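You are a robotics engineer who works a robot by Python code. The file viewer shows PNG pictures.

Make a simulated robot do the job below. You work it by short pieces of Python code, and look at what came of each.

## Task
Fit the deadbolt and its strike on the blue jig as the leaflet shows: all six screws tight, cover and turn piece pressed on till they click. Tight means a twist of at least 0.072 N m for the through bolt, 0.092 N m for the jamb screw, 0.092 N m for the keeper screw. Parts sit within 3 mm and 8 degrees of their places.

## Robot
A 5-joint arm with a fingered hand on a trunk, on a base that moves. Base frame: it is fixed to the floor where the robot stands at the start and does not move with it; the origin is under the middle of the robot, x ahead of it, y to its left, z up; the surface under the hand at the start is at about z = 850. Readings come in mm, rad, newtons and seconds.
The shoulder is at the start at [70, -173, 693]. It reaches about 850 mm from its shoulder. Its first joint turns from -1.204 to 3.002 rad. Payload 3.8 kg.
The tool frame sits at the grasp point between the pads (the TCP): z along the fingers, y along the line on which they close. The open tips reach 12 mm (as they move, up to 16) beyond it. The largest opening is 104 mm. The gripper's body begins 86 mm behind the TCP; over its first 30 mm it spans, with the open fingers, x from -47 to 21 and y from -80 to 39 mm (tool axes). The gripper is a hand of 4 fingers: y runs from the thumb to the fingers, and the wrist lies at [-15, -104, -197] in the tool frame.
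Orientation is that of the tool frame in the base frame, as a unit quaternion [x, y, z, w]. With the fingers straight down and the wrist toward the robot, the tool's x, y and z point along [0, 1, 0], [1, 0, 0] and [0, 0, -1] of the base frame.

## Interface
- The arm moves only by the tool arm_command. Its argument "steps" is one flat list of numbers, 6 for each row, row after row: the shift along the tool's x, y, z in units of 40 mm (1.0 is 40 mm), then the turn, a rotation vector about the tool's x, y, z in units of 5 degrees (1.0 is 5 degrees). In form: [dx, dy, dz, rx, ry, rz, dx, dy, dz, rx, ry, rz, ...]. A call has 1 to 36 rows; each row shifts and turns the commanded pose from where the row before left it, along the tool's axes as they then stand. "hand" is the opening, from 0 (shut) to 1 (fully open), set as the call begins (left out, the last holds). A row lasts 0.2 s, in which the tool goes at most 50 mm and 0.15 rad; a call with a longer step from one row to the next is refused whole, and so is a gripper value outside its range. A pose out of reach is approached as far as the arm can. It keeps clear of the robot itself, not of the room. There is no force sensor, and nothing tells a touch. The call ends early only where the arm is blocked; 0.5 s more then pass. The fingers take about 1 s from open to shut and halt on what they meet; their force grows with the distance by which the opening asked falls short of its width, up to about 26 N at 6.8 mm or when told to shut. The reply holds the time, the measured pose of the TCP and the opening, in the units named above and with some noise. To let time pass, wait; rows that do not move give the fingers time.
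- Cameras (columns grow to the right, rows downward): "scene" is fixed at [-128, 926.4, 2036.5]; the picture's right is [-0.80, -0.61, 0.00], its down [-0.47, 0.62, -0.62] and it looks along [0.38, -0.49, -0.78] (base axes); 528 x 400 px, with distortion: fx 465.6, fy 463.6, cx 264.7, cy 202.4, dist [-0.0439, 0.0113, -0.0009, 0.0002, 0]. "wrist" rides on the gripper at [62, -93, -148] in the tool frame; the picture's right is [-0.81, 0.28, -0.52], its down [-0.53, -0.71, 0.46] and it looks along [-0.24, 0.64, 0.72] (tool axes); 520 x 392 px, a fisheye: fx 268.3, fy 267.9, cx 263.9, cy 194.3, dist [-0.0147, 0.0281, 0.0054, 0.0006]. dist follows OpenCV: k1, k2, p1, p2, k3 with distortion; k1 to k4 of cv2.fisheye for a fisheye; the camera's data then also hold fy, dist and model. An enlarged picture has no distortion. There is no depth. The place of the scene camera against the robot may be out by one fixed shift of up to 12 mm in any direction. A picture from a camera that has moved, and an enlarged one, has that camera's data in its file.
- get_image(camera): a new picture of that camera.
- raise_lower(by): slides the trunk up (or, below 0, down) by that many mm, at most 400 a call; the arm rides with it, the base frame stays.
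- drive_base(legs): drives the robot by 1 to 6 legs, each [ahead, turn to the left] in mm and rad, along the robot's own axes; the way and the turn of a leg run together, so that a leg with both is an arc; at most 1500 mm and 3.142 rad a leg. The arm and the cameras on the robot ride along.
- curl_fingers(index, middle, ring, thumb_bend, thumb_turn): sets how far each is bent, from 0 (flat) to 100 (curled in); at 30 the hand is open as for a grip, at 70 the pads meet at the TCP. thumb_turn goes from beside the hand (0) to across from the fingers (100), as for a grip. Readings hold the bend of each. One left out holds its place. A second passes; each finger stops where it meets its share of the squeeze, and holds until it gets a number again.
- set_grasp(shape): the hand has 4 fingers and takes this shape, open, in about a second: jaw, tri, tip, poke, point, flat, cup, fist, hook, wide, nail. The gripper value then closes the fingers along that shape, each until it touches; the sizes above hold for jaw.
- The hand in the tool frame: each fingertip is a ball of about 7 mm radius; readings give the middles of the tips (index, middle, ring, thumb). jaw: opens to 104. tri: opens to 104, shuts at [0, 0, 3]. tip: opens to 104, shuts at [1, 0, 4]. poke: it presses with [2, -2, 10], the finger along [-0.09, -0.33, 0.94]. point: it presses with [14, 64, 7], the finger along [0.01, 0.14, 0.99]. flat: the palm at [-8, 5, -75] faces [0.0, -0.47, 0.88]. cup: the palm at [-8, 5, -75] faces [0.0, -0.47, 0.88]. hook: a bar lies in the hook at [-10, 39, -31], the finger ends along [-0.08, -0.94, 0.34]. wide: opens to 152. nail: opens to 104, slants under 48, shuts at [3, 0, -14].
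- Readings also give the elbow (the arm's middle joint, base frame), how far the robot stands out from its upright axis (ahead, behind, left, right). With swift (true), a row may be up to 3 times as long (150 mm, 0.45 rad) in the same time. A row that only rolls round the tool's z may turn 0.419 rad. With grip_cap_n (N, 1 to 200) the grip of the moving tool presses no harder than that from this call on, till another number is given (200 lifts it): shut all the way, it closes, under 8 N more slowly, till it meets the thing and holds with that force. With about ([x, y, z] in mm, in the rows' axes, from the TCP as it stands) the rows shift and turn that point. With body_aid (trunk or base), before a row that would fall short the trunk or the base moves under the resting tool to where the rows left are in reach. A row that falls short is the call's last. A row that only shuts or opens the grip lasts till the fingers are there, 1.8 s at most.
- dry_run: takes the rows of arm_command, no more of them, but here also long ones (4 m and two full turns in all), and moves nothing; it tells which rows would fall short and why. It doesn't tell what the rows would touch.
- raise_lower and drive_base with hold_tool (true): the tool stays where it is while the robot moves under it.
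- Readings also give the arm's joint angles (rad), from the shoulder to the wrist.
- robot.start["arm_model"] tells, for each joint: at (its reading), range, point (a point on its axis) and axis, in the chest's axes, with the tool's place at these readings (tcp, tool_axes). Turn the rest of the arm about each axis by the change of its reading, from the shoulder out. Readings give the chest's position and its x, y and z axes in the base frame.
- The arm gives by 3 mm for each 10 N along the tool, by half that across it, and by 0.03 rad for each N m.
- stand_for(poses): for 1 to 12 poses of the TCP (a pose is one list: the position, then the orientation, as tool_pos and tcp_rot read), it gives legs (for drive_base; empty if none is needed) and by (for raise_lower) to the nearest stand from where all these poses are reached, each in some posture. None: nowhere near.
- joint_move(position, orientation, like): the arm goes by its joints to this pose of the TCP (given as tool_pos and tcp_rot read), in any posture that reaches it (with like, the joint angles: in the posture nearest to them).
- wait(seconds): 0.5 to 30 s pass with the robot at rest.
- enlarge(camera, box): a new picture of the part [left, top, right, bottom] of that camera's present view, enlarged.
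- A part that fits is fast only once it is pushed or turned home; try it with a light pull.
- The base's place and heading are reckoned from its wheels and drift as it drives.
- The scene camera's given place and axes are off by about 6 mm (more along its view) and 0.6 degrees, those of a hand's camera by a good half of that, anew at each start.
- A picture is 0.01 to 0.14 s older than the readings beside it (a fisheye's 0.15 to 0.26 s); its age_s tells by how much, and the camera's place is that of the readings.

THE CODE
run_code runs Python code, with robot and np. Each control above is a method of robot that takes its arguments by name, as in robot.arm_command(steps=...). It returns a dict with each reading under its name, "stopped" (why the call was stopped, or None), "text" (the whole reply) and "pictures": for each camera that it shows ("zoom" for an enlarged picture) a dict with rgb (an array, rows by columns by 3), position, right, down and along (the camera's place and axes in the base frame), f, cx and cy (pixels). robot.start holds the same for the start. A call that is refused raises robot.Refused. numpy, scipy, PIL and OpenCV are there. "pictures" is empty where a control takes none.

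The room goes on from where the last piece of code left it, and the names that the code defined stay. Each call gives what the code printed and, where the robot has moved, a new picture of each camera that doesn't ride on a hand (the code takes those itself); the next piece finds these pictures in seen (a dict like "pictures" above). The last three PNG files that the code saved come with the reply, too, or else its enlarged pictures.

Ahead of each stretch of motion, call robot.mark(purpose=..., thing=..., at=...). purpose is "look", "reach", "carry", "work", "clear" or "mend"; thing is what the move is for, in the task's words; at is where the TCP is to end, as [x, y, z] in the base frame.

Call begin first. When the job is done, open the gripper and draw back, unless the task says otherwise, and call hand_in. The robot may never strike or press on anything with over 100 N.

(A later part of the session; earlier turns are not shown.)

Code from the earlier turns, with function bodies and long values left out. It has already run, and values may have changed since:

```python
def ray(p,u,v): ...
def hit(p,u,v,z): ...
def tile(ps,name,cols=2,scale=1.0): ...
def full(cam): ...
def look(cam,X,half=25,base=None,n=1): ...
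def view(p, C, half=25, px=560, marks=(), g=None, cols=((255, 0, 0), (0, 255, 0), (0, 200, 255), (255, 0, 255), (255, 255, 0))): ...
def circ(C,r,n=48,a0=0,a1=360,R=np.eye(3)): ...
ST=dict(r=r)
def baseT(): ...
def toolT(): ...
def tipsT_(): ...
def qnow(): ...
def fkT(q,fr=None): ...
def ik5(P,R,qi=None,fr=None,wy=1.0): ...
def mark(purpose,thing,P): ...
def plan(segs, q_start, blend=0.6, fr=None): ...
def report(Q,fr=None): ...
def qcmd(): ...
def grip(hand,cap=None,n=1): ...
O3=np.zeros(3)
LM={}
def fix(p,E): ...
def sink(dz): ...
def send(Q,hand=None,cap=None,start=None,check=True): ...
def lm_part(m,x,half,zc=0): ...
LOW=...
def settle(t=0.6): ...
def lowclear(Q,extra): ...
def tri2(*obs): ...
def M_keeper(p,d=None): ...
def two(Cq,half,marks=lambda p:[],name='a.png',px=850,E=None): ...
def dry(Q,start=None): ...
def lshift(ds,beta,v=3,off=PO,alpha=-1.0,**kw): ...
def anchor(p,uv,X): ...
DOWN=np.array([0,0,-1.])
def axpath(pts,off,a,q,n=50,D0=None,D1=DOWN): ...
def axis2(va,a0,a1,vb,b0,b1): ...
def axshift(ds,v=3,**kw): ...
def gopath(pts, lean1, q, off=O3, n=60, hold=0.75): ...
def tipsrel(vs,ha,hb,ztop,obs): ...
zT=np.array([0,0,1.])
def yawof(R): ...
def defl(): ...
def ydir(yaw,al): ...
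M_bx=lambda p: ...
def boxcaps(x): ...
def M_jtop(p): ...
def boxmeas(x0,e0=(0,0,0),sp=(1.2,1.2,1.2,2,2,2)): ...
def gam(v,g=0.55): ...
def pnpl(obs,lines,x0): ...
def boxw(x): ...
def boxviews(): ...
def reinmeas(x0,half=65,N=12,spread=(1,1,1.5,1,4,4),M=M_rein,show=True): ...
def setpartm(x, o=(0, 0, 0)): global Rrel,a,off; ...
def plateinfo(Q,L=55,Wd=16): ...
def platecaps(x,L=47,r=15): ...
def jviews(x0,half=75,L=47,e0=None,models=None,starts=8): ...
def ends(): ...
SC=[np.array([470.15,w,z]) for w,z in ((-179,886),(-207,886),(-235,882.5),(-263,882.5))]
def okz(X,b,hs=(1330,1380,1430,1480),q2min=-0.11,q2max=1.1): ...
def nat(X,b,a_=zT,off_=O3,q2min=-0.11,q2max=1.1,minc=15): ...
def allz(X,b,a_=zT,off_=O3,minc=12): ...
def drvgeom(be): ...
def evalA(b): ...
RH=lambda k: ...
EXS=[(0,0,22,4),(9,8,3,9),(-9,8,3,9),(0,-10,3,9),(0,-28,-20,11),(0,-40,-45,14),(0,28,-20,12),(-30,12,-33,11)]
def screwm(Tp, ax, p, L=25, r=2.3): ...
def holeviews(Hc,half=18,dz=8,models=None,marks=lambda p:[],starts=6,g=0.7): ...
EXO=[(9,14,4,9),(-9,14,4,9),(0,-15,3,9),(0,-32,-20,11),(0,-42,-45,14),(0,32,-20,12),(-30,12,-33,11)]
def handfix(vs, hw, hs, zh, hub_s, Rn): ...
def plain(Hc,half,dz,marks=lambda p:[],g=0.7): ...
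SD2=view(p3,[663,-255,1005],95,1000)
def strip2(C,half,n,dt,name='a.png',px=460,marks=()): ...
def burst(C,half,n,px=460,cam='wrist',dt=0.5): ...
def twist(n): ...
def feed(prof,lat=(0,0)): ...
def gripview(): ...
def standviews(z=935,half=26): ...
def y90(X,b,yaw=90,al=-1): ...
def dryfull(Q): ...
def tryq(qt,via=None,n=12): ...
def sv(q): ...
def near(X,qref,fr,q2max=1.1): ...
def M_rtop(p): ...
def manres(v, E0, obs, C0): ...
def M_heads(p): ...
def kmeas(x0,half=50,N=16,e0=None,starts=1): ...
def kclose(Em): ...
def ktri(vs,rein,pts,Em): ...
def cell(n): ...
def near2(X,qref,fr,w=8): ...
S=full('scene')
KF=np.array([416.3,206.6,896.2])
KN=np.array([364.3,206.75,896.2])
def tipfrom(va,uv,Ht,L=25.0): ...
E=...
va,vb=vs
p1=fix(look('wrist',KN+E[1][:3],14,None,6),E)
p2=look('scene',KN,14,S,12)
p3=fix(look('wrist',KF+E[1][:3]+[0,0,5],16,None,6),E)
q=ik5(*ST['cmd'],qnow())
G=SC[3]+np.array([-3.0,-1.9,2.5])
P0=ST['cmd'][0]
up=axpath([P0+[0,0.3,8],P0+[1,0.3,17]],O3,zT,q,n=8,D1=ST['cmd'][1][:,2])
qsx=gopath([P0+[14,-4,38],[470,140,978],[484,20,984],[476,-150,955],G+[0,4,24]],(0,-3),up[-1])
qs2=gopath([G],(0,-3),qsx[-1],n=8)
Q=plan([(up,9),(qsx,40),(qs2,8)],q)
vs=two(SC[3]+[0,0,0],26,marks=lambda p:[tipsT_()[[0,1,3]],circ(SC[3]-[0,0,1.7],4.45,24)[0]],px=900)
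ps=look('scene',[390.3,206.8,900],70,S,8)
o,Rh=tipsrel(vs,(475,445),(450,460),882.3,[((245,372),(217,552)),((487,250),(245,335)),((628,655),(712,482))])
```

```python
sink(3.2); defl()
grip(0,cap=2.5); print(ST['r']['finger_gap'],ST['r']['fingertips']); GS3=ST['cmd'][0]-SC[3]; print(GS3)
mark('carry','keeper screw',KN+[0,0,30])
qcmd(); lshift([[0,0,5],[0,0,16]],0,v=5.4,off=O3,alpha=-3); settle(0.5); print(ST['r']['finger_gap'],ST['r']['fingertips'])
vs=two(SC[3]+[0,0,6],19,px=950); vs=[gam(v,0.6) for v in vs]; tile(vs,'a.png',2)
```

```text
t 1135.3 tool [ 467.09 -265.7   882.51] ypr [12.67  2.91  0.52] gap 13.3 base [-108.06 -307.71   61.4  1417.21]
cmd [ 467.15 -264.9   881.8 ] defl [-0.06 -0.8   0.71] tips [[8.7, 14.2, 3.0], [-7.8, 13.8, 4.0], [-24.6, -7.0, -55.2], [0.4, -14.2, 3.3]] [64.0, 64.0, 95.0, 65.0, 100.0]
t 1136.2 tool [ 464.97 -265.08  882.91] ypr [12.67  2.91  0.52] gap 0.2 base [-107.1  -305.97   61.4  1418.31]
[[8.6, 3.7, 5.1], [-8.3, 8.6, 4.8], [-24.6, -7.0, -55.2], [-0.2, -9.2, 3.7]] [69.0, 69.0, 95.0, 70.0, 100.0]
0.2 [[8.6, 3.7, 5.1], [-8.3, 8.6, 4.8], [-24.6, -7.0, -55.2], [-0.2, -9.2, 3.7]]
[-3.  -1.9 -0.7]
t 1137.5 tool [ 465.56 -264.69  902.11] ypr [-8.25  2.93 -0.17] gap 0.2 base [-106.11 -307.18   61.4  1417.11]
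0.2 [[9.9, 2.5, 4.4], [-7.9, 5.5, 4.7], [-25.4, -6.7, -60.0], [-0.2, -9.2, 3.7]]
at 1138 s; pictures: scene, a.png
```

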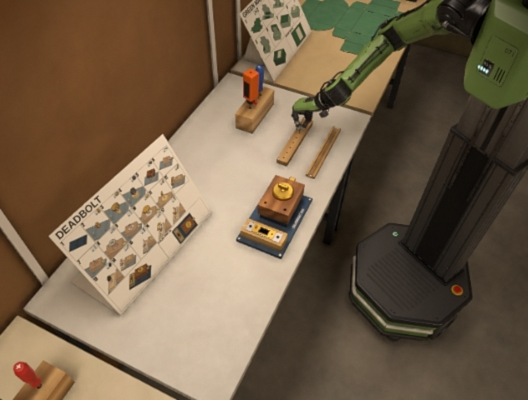

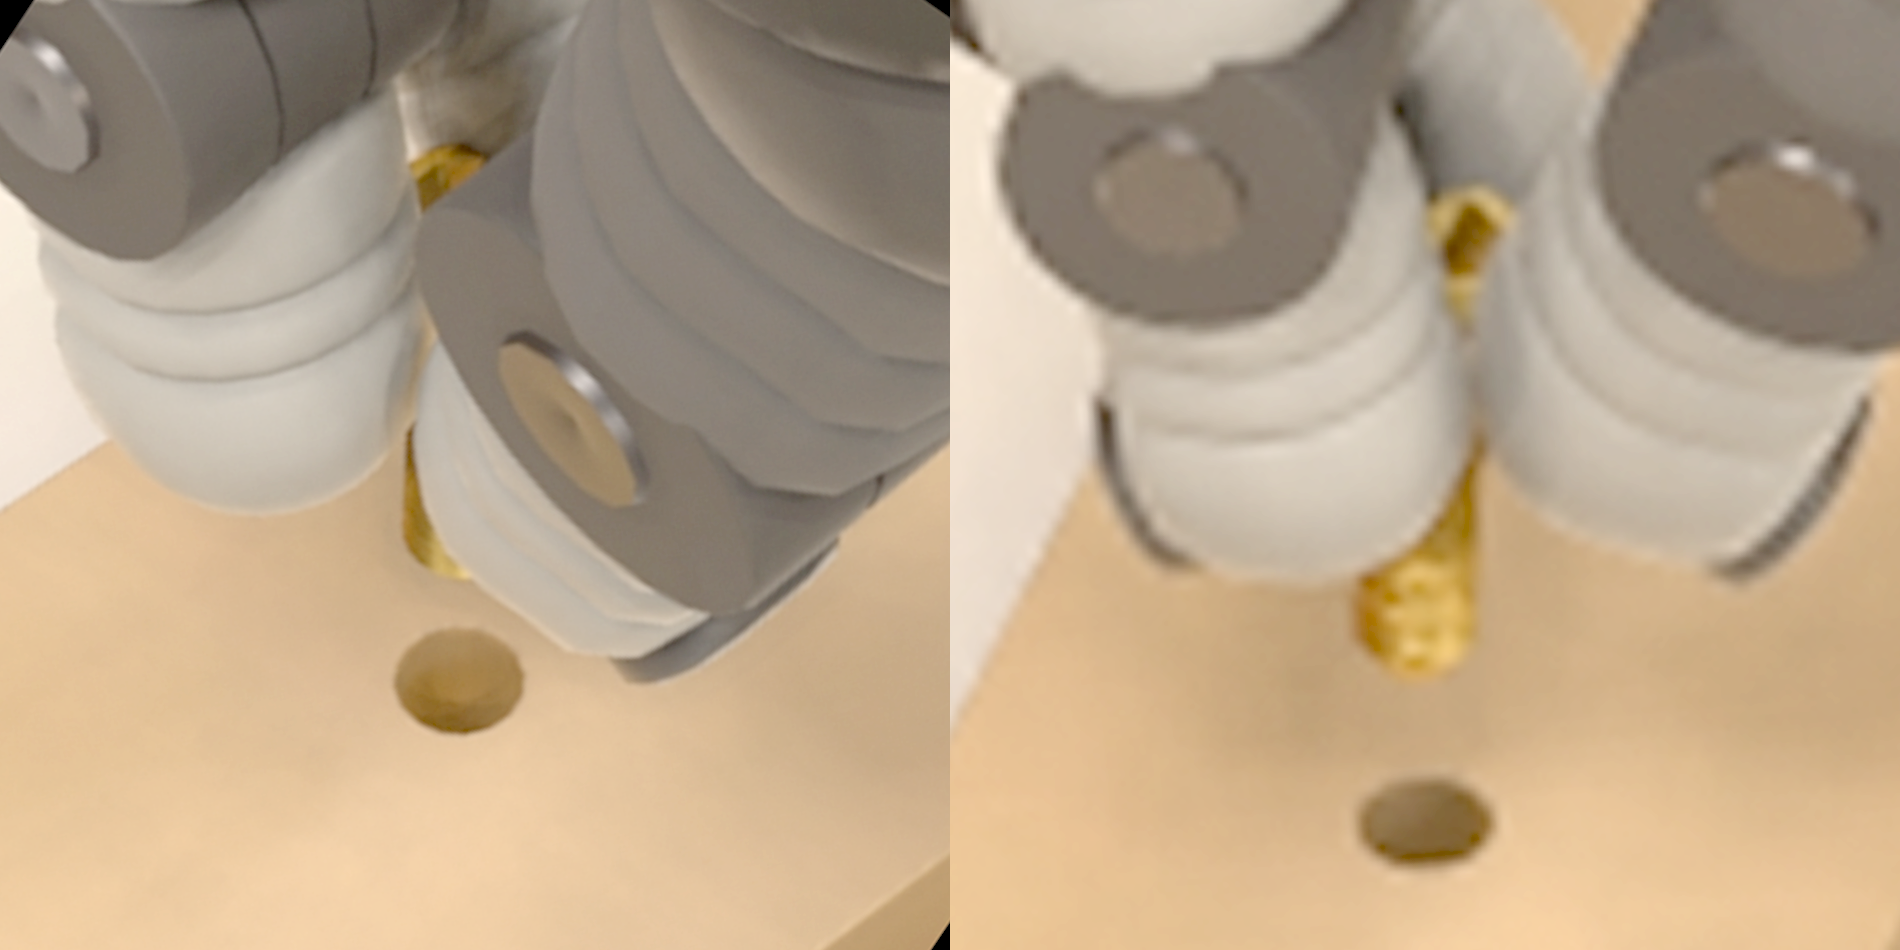

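```python
va,vb=vs; H1=hit(vb,475,822,869.4); print(H1); va=anchor(va,(459,680),H1)
Tp,ax=axis2(va,(460,530),(453,218),vb,(466,637),(480,252)); Ht,e=tri2((va,(453,218)),(vb,(480,252))); print('head',Ht.round(2),e,'len',np.linalg.norm(Ht-Tp))
print('index',tri2((va,(243,335)),(vb,(342,410))))
Pc,Rc_=ST['cmd']; print(Pc, (tipsT_()[[0,1,3]]).round(1))
ax=(ax+DOWN*0.3); ax/=np.linalg.norm(ax)
a=ax@Rc_; off=(Tp-Pc)@Rc_; print(a,off); TipC=(Tp-va['position'])@Rc_; AxC=ax@Rc_
q=ik5(Pc,Rc_,qnow()); LOW.pop('bs'); KH=np.array([365.5,205.85,896.2])
qsx=axpath([[458,-205,908],[385,-70,960],[318,55,966],[324,160,952],KH+[-4,0,19]],off,a,q,n=70); qs2=axpath([KH+[-0.3,0.3,6]],off,a,qsx[-1],n=8)
Q=plan([(qsx,38),(qs2,8)],q); report(Q); print(dry(Q)[:100])
for q_ in Q: P,R=fkT(q_); print((P+R@off).round(),round(yawof(R)),q_.round(2),lowclear([q_],EXS))
```

```text
[ 470.227 -263.289  869.4  ]
tip [ 471.01 -264.11  878.69] [0.17 0.17] dir [ 0.044 -0.05  -0.998]
head [ 470.18 -263.14  900.67] [np.float64(0.34991287584124864), np.float64(0.3499128758417853)] len 22.009637014423337
index (array([ 472.974, -254.926,  898.028]), [np.float64(0.03443986584765645), np.float64(0.03443986584781239)])
[ 466.991 -265.636  902.994] [[ 470.  -255.3  897.9]
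 [ 470.4 -273.4  897.7]
 [ 456.9 -263.7  897.9]]
[-0.033 -0.014  0.999] [ 2.08   2.484 24.464]
rows 19 clear (105, 'table') end [366.1 202.2 926.5] [56.54 -1.15  1.69] [ 0.58  0.03  0.99 -0.92  0.09]
every row is in reach
[ 469. -256.  883.] -7 [-0.45  0.79  1.85 -1.27  1.6 ] 11.3
[ 465. -234.  894.] -5 [-0.4   0.77  1.88 -1.31  1.52] 22.0
[ 457. -204.  908.] 0 [-0.34  0.73  1.92 -1.35  1.42] 36.3
[ 445. -172.  923.] 5 [-0.28  0.68  1.97 -1.38  1.28] 51.8
[ 430. -141.  937.] 11 [-0.23  0.62  2.01 -1.41  1.14] 68.2
[ 412. -110.  948.] 17 [-0.17  0.55  2.04 -1.43  0.99] 85.3
[392. -81. 957.] 24 [-0.12  0.48  2.06 -1.43  0.84] 70.3
[372. -52. 962.] 30 [-0.07  0.39  2.06 -1.43  0.69] 53.3
[353. -22. 965.] 37 [-0.02  0.3   2.04 -1.43  0.54] 44.7
[335.  10. 966.] 43 [ 0.04  0.21  2.   -1.41  0.39] 26.4
[322.  45. 966.] 48 [ 0.11  0.13  1.93 -1.39  0.27] 20.6
[315.  82. 965.] 53 [ 0.19  0.07  1.83 -1.36  0.17] 25.6
[315. 118. 962.] 56 [ 0.28  0.03  1.69 -1.31  0.1 ] 25.5
[323. 153. 953.] 58 [ 0.37  0.01  1.52 -1.23  0.07] 21.3
[337. 180. 939.] 58 [ 0.46  0.01  1.34 -1.13  0.07] 22.7
[352. 197. 925.] 57 [ 0.52  0.02  1.17 -1.04  0.08] 23.2
[360. 204. 916.] 57 [ 0.56  0.02  1.08 -0.98  0.08] 14.3
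[363. 206. 909.] 57 [ 0.58  0.02  1.03 -0.94  0.09] 7.2
[365. 206. 902.] 57 [ 0.58  0.03  0.99 -0.92  0.09] 0.6
at 1138 s; pictures: scene
```

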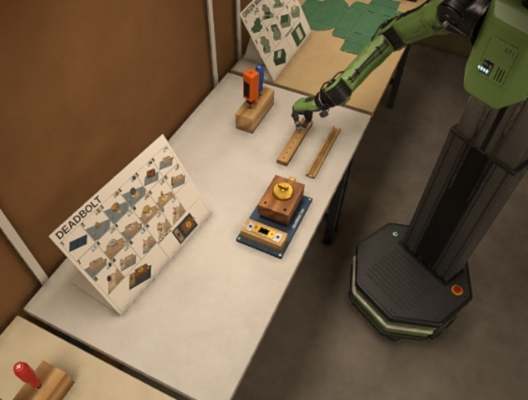

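```python
qsx=axpath([[456,-205,908],[380,-72,960],[313,55,966],[321,160,952],KH+[-4,0,19]],off,a,q,n=70); qs2=axpath([KH+[-0.3,0.3,6]],off,a,qsx[-1],n=8)
Q=plan([(qsx,38),(qs2,8)],q); report(Q); print([lowclear([q_],EXS) for q_ in Q])
mark('carry','keeper screw',fkT(Q[-1])[0]-[0,0,11])
send(Q,cap=1.8); settle(0.5); print(ST['r']['finger_gap'],ST['r']['fingertips'])
XK1=np.array([391.45,205.8,896.3,-0.3,0,0]); LM['kp']=lm_part(M_keeper,XK1,40)
ST['E']=(KH.copy(),np.array([0.5,0.3,0.5,0,0,0]))
vs=plain(KH,17,8,g=0.55)
for p in vs: d=p['position']-KH; print((d/np.linalg.norm(d)).round(2))
```

```text
rows 19 clear (105, 'table') end [366.1 202.2 926.5] [56.54 -1.15  1.69] [ 0.58  0.03  0.99 -0.92  0.09]
[11.3, 22.0, 36.4, 52.2, 69.6, 87.5, 71.1, 54.8, 45.2, 30.5, 24.7, 29.5, 29.0, 23.0, 23.1, 23.1, 14.3, 7.3, 0.6]
t 1142.3 tool [365.91 203.14 925.51] ypr [56.72 -1.05  1.67] gap 0.2 base [-105.9  -307.12   61.4  1417.11]
0.2 [[8.2, 1.7, 4.3], [-7.9, 5.5, 4.7], [-24.9, -5.8, -59.5], [-1.1, -8.7, 3.1]]
[-0.47 -0.23  0.85]
[-0.22  0.53  0.82]
at 1143 s; pictures: scene, a.png
```

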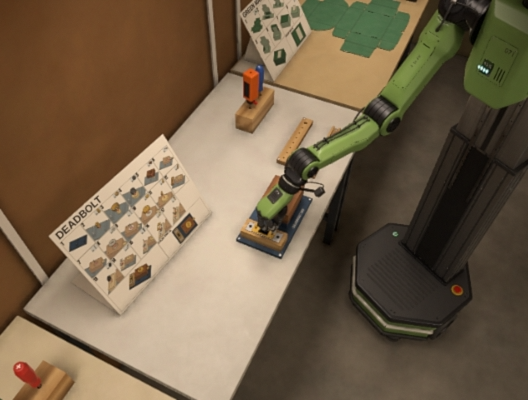

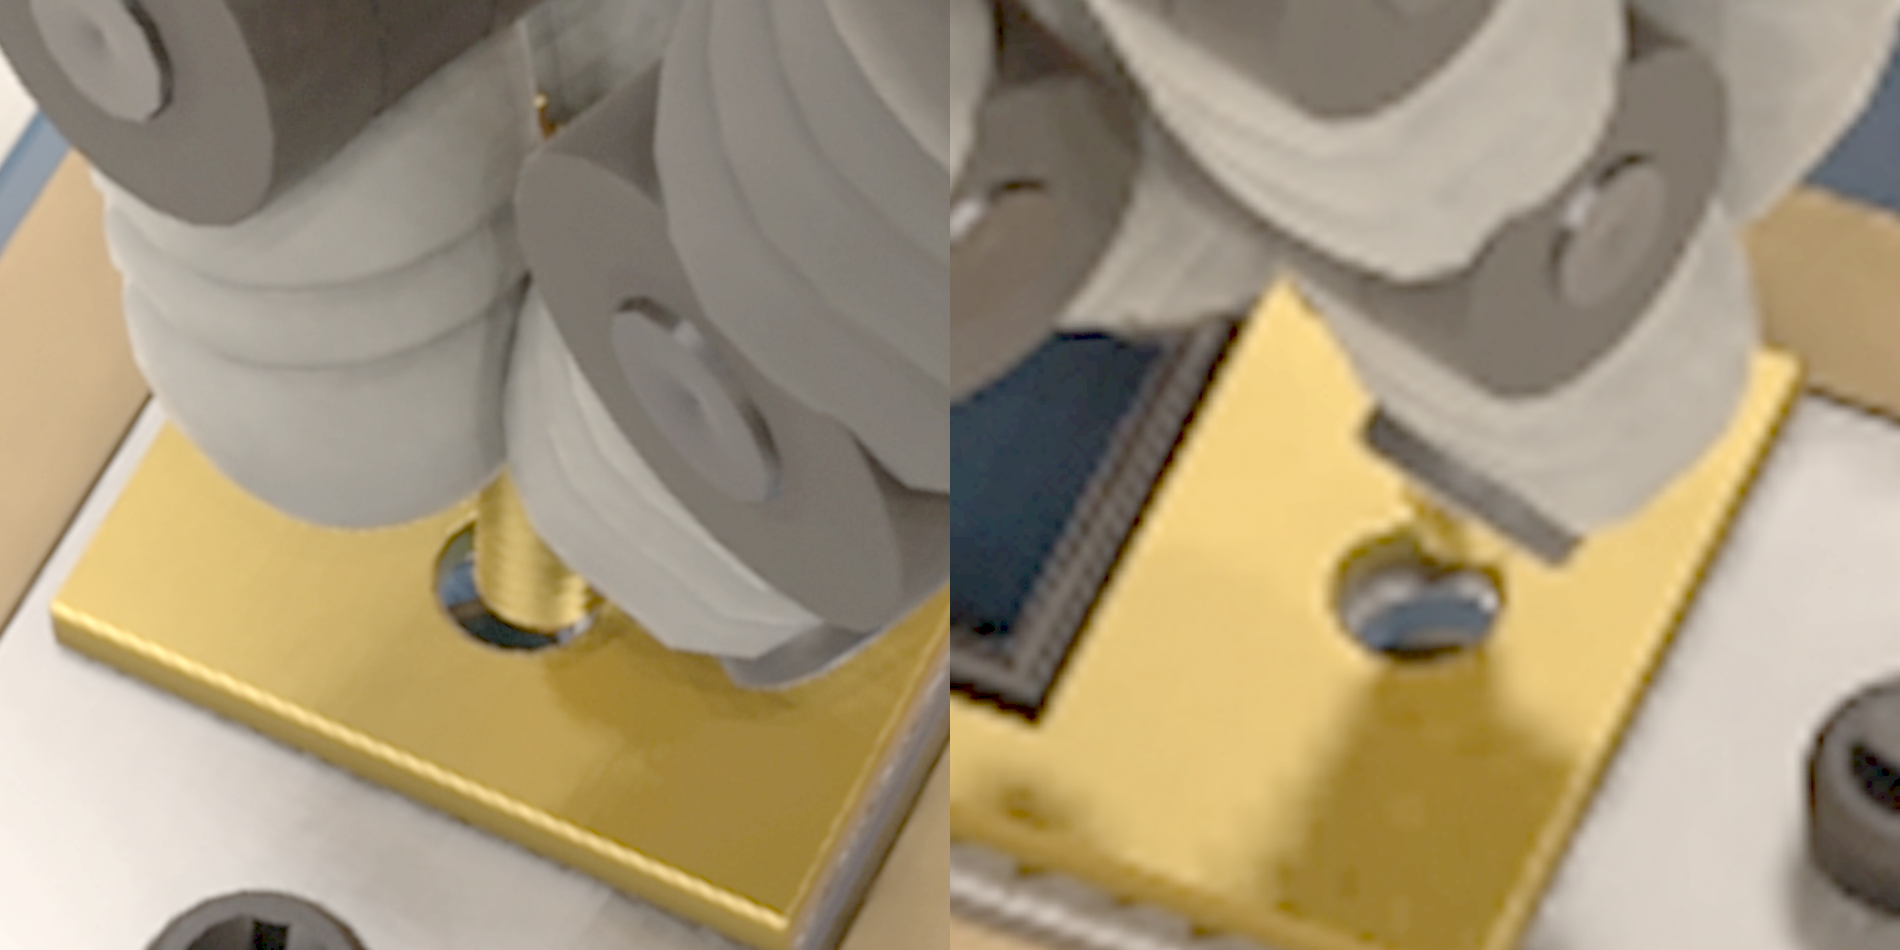

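```python
va,vb=vs; Hk=hit(vb,468,595,896.3); print(Hk); va=anchor(va,(520,581),Hk)
Tp,e=tri2((va,(538,575)),(vb,(516,521))); print((Tp-Hk).round(2),np.round(e,2))
d=ray(va,538,575); print((va['position']+d*np.linalg.norm(TipC)-Hk).round(2),np.linalg.norm(TipC),np.linalg.norm(Tp-va['position']))
d=ray(va,535,178); c=va['position']-Tp; b_=c@d; s=-b_-np.sqrt(b_*b_-c@c+21.5**2); Ht=va['position']+s*d; print((Ht-Tp).round(2))
```

```text
[365.816 205.701 896.3  ]
[-1.34 -1.4   3.44] [0.08 0.08]
[-2.   -1.65  4.45] 209.59280637961942 210.82848988717834
[ 1.84  1.26 21.38]
at 1143 s; pictures: none, as the robot has not moved
```

```python
axshift([[0.8,1.6,-1.2],[0,0,-1.7]],v=2.2); defl()
vs=plain(KH,15,6,g=0.55)
```

```text
t 1143.5 tool [366.16 203.91 923.11] ypr [56.6  -1.09  1.56] gap 0.2 base [-106.02 -307.2    61.4  1417.11]
cmd [366.86 203.81 923.65] defl [-0.7   0.1  -0.53] tips [[8.2, 1.7, 4.3], [-7.9, 5.5, 4.7], [-24.9, -5.8, -59.5], [-1.1, -8.7, 3.1]] [70.0, 70.0, 97.0, 70.0, 100.0]
at 1144 s; pictures: scene, a.png
```

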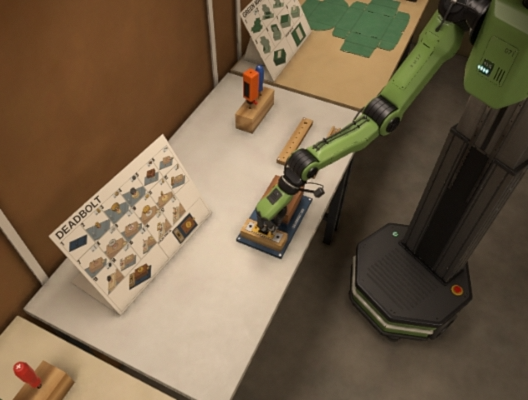

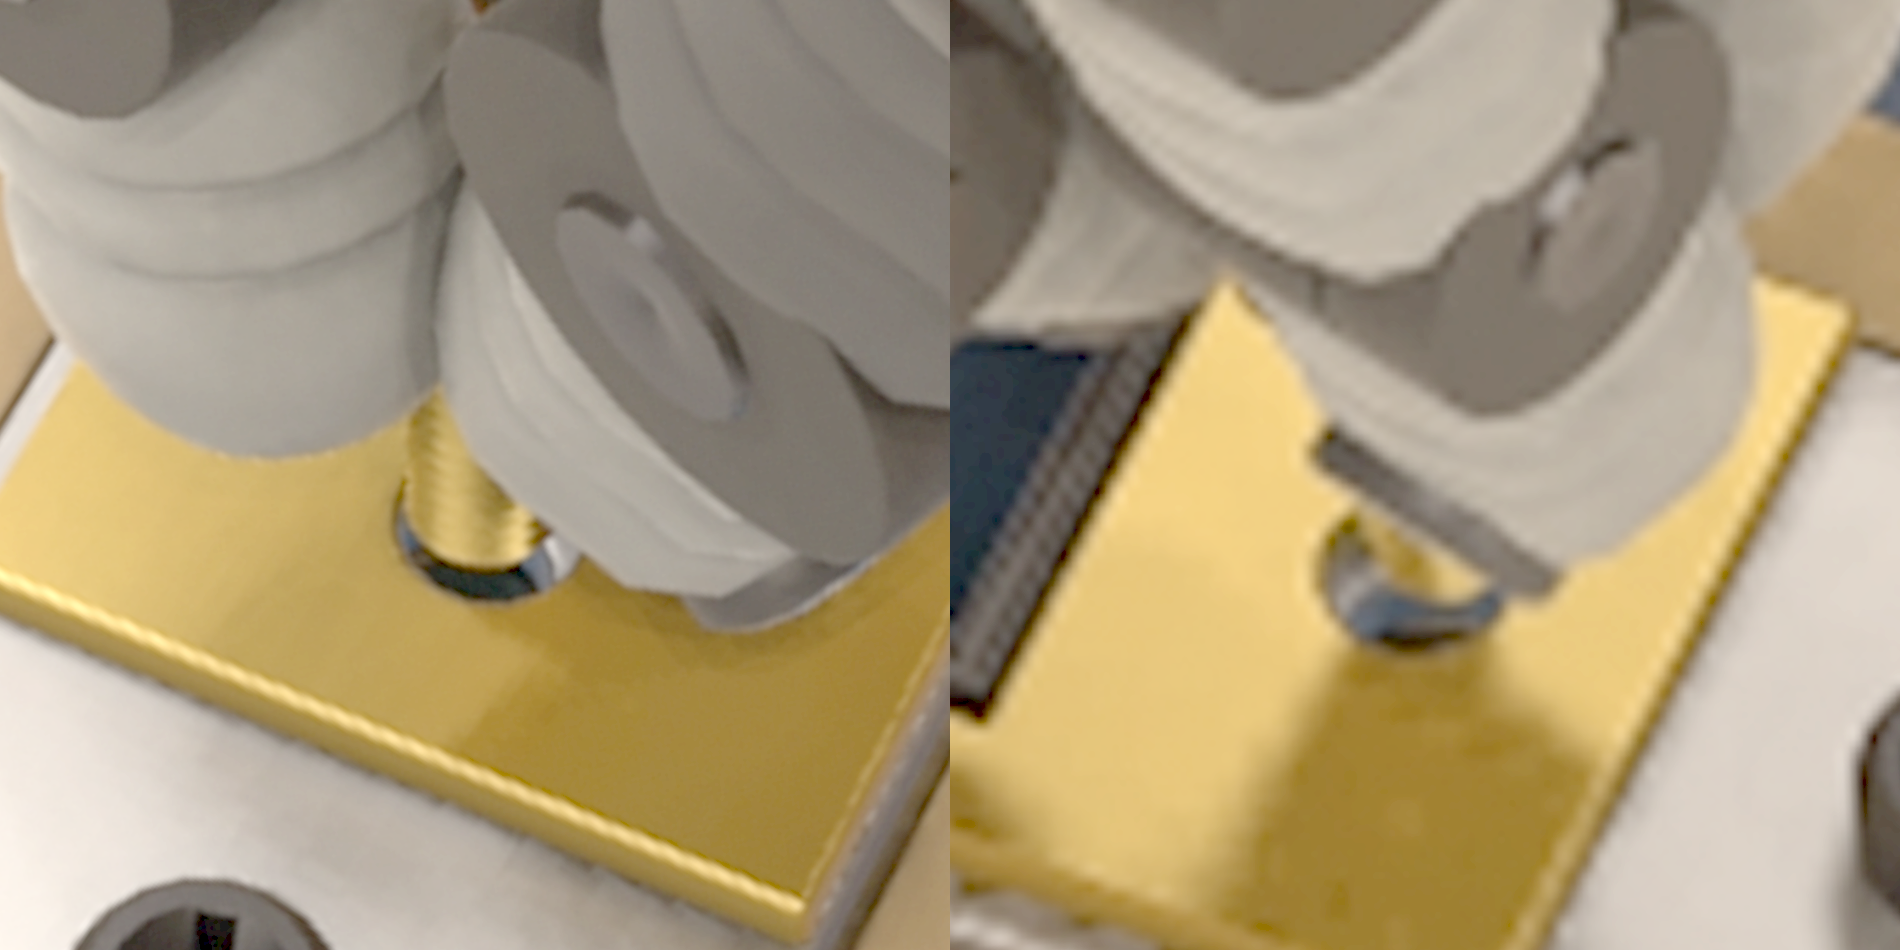

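```python
va,vb=vs; Hk=hit(vb,463,573,896.3); va=anchor(va,(488,523),Hk)
Tp,e=tri2((va,(477,510)),(vb,(490,548))); d=Tp-Hk; print(Hk.round(2),d.round(2),np.round(e,2))
assert np.linalg.norm(d[:2])<1.1 and d[2]<2.6
axshift([[0.1,0.1,-(d[2]+1.5)],[-0.6,0.9,-0.2]],v=1.2); defl()
vs=plain(KH,15,4,g=0.55)
```

```text
[365.96 205.69 896.3 ] [-0.89  0.02  1.98] [0.06 0.06]
t 1144.5 tool [365.3  204.69 918.41] ypr [56.6  -1.2   1.61] gap 0.2 base [-106.02 -307.2    61.4  1417.11]
cmd [366.37 204.81 919.97] defl [-1.07 -0.12 -1.56] tips [[8.2, 1.7, 4.3], [-7.9, 5.5, 4.7], [-24.9, -5.8, -59.5], [-1.1, -8.7, 3.1]] [70.0, 70.0, 97.0, 70.0, 100.0]
at 1145 s; pictures: scene, a.png
```

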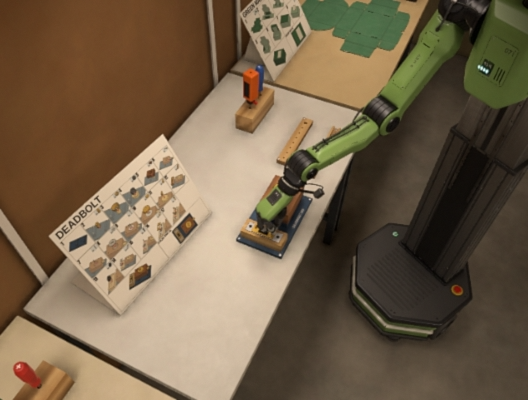

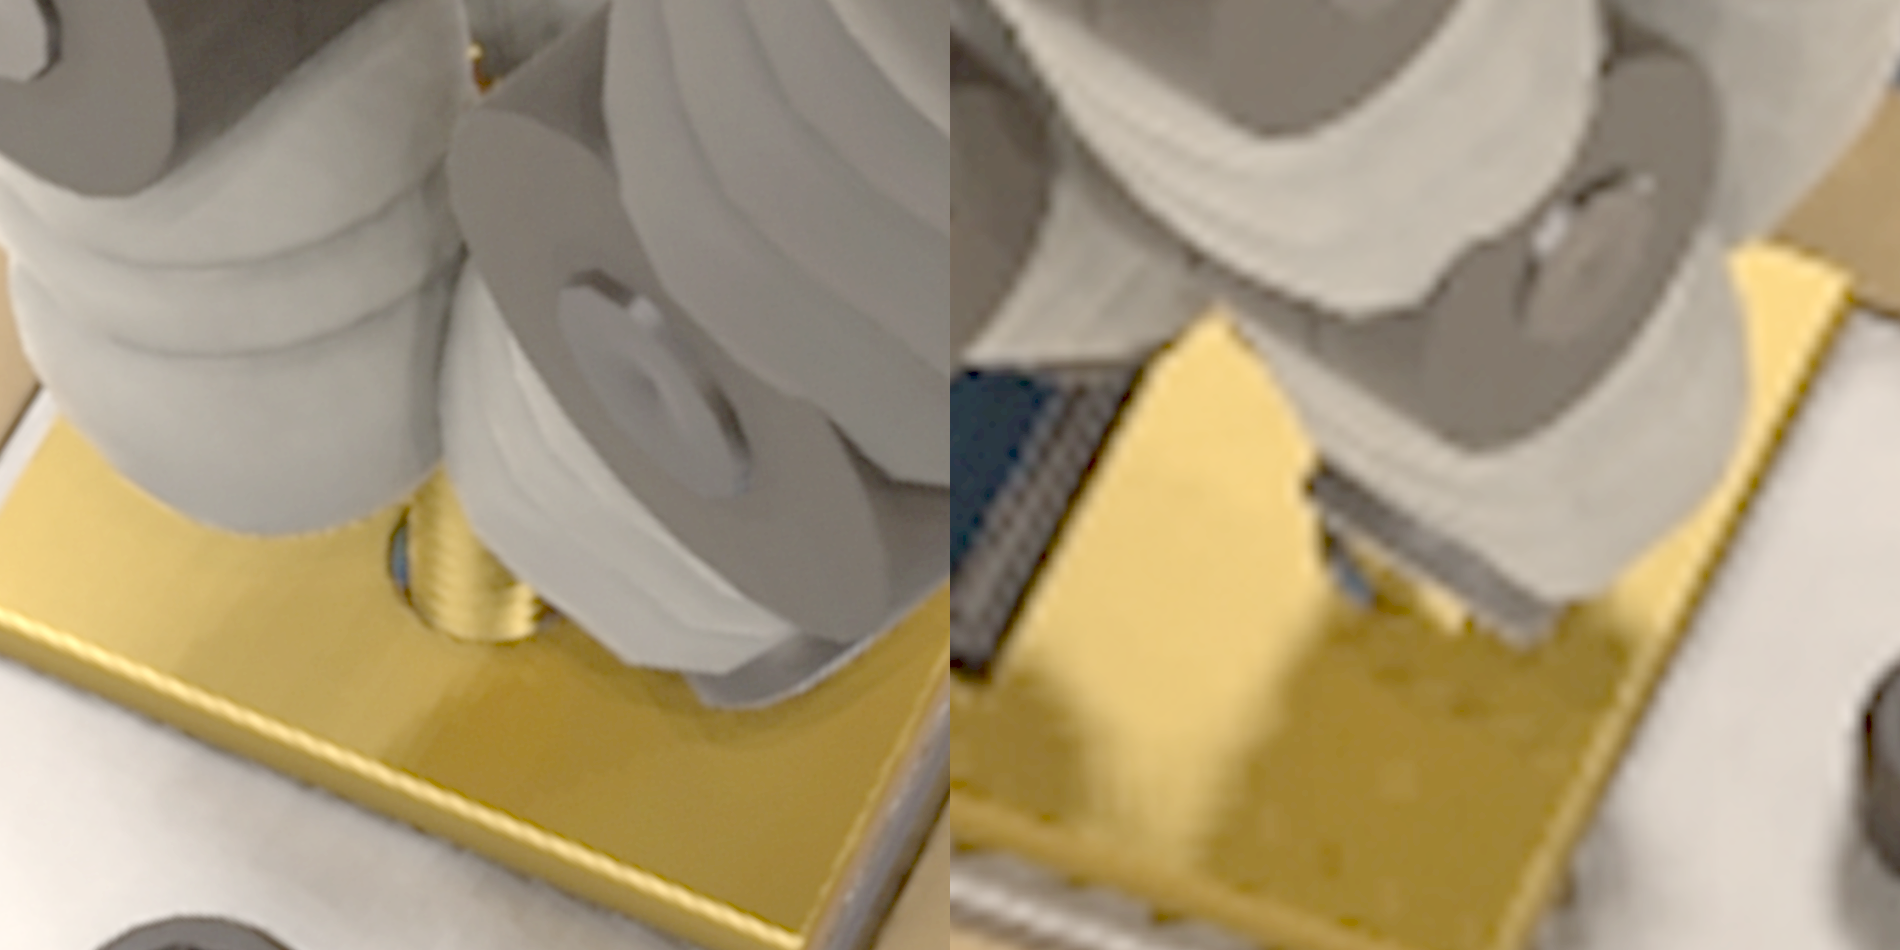

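```python
va,vb=vs; Hk=hit(vb,463,536,896.3); va=anchor(va,(485,562),Hk)
Tp,e=tri2((va,(480,582)),(vb,(487,580))); d=Tp-Hk; print(Hk.round(2),d.round(2),np.round(e,2))
axshift([[-0.75,0.55,-0.6],[0,0,-1.4]],v=1.0); defl()
vs=plain(KH,15,4,g=0.55)
```

```text
[365.97 205.66 896.3 ] [-0.57  0.23 -1.23] [0.47 0.47]
t 1145.6 tool [366.41 205.18 917.21] ypr [56.72 -1.05  1.67] gap 0.2 base [-106.   -307.1    61.4  1417.11]
cmd [365.63 205.37 917.97] defl [ 0.79 -0.18 -0.76] tips [[8.2, 1.7, 4.3], [-7.9, 5.5, 4.7], [-24.9, -5.8, -59.5], [-1.1, -8.7, 3.1]] [70.0, 70.0, 97.0, 70.0, 100.0]
at 1146 s; pictures: scene, a.png
```

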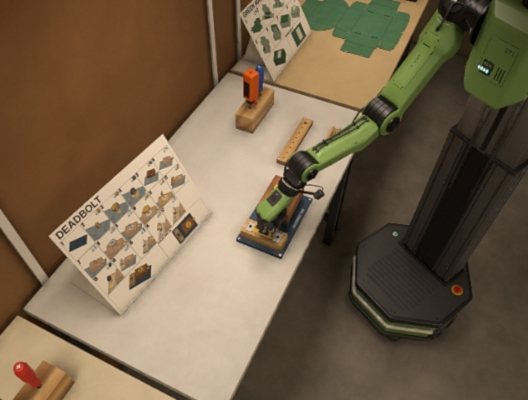

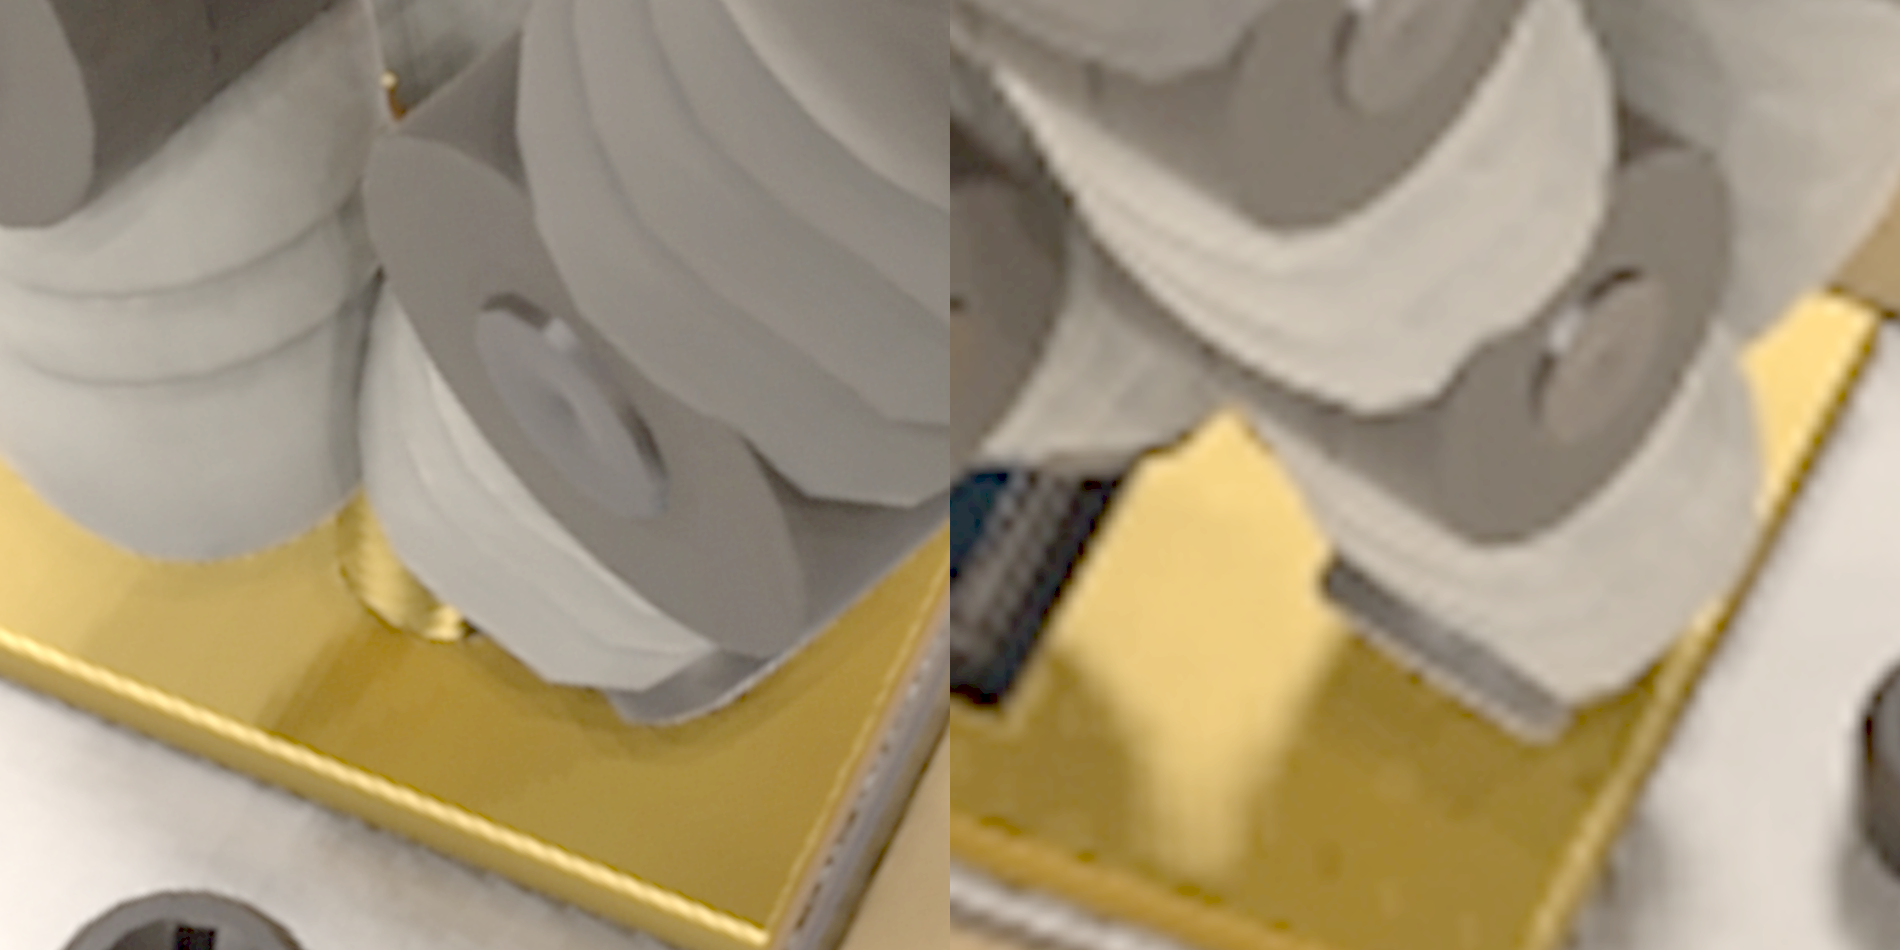

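```python
axshift([[0.45,-0.2,-0.7],[0,0,-1.5]],v=1.1); defl()
mark('clear','keeper screw',ST['cmd'][0]+[0,0,55])
grip(8/104,n=2); settle(0.6); print(ST['r']['fingertips'])
vs=plain(KN,22,6,g=0.55)
```

```text
t 1146.5 tool [365.24 204.91 915.01] ypr [56.6  -1.05  1.67] gap 0.2 base [-106.   -307.1    61.4  1417.11]
cmd [366.07 205.16 915.77] defl [-0.83 -0.26 -0.76] tips [[8.2, 1.7, 4.3], [-7.9, 5.5, 4.7], [-24.9, -5.8, -59.5], [-1.1, -8.7, 3.1]] [70.0, 70.0, 97.0, 70.0, 100.0]
t 1148.0 tool [365.06 205.04 915.21] ypr [56.6  -1.05  1.67] gap 7.7 base [-106.   -307.1    61.4  1417.11]
[[8.0, 11.2, 3.8], [-8.2, 12.0, 4.3], [-24.7, -6.2, -56.1], [-0.7, -12.1, 3.0]] [67.0, 67.0, 95.0, 67.0, 100.0]
[[8.0, 11.2, 3.8], [-8.3, 10.3, 3.3], [-24.7, -6.2, -56.1], [-0.7, -12.1, 3.0]]
at 1149 s; pictures: scene, a.png
```

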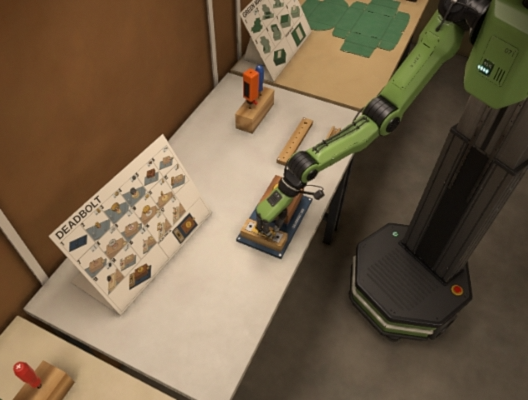

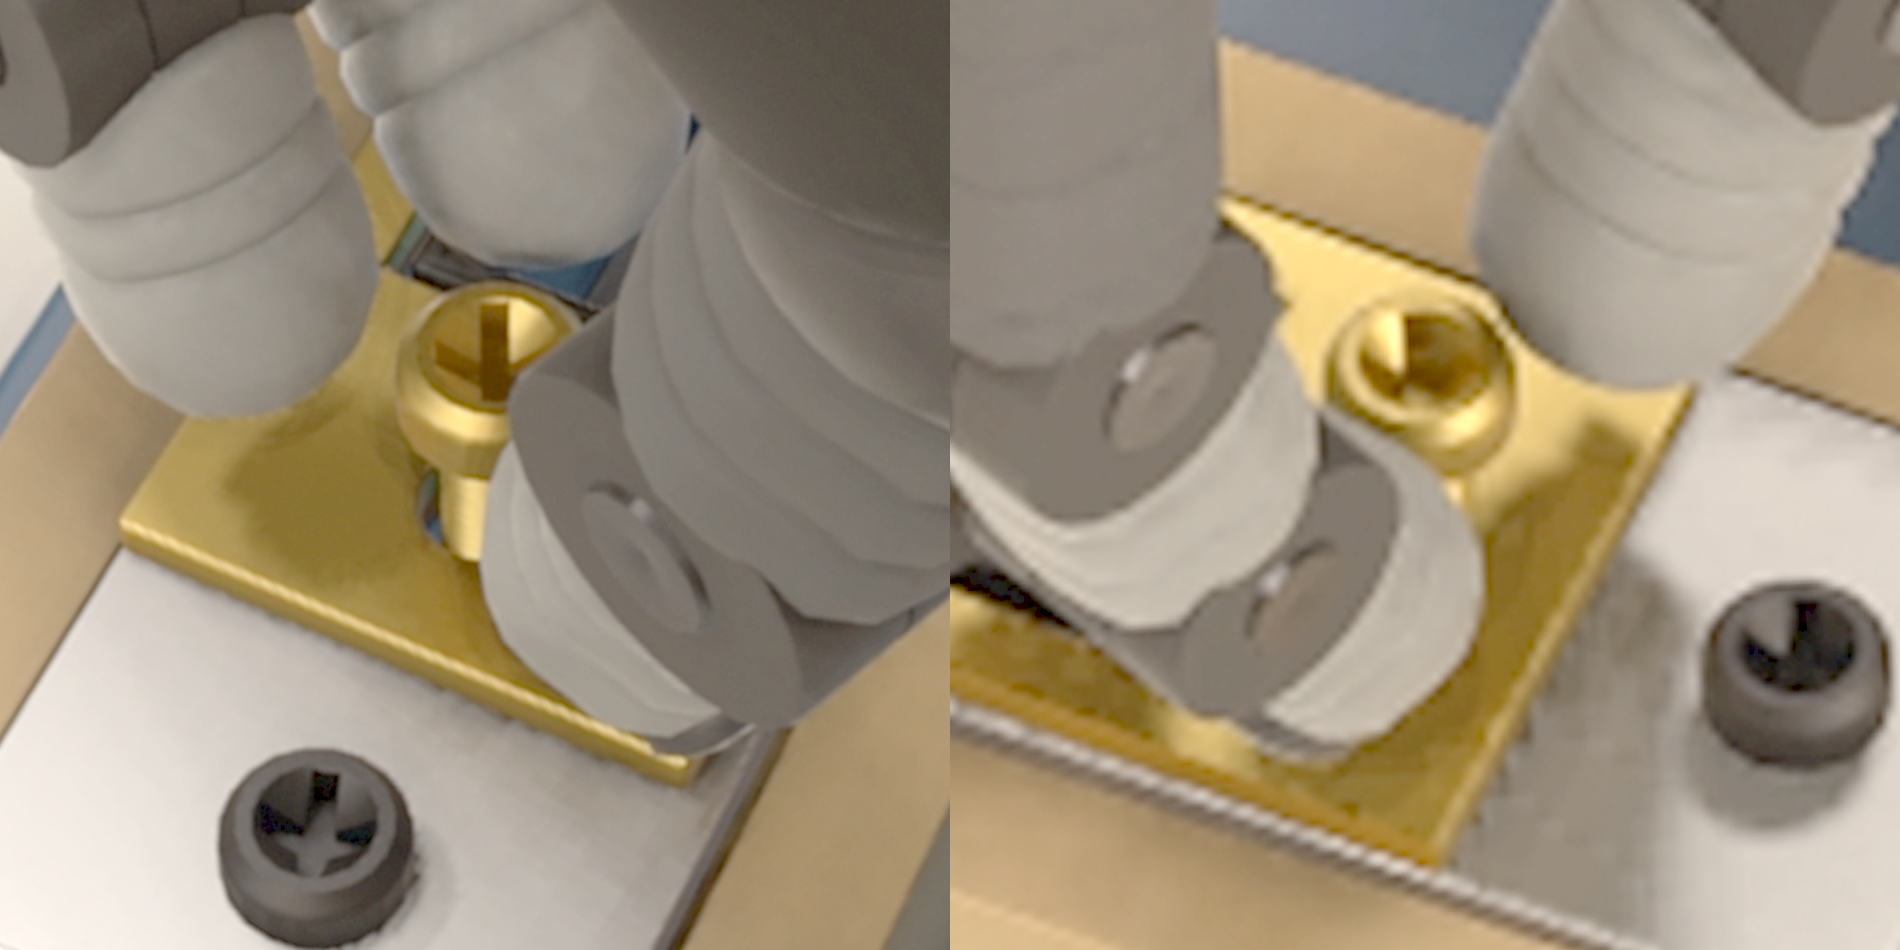

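```python
grip(14/104); sink(baseT()[3]-1480); LOW['sN']=([358,201,850.],[370,213,913])
S=full('scene'); ps=look('scene',[390.3,206.8,900],70,S,8); VS1=view(ps,[390.3,206.8,899],58,950,marks=[circ([416.25,206.65,911],3.4,16)[0],circ([364.25,206.65,911],3.4,16)[0]])
p3=look('scene',[663,-255,1010],95,S,8); SD3=view(p3,[663,-255,1005],95,1000); tile([SD3,SD2],'a.png',2,0.95); tile([VS1],'b.png',1)
```

```text
t 1149.2 tool [364.96 205.06 915.11] ypr [56.6  -1.05  1.67] gap 12.3 base [-106.   -307.1    61.4  1417.11]
[[7.9, 13.1, 3.7], [-7.8, 14.2, 3.8], [-24.7, -6.2, -56.1], [0.3, -14.8, 3.1]] [65.0, 65.0, 95.0, 65.0, 100.0]
t 1150.5 tool [365.79 205.61 977.71] ypr [56.6  -1.05  1.67] gap 12.4 base [-106.43 -306.71   61.4  1476.91]
at 1151 s; pictures: scene, a.png, b.png
```

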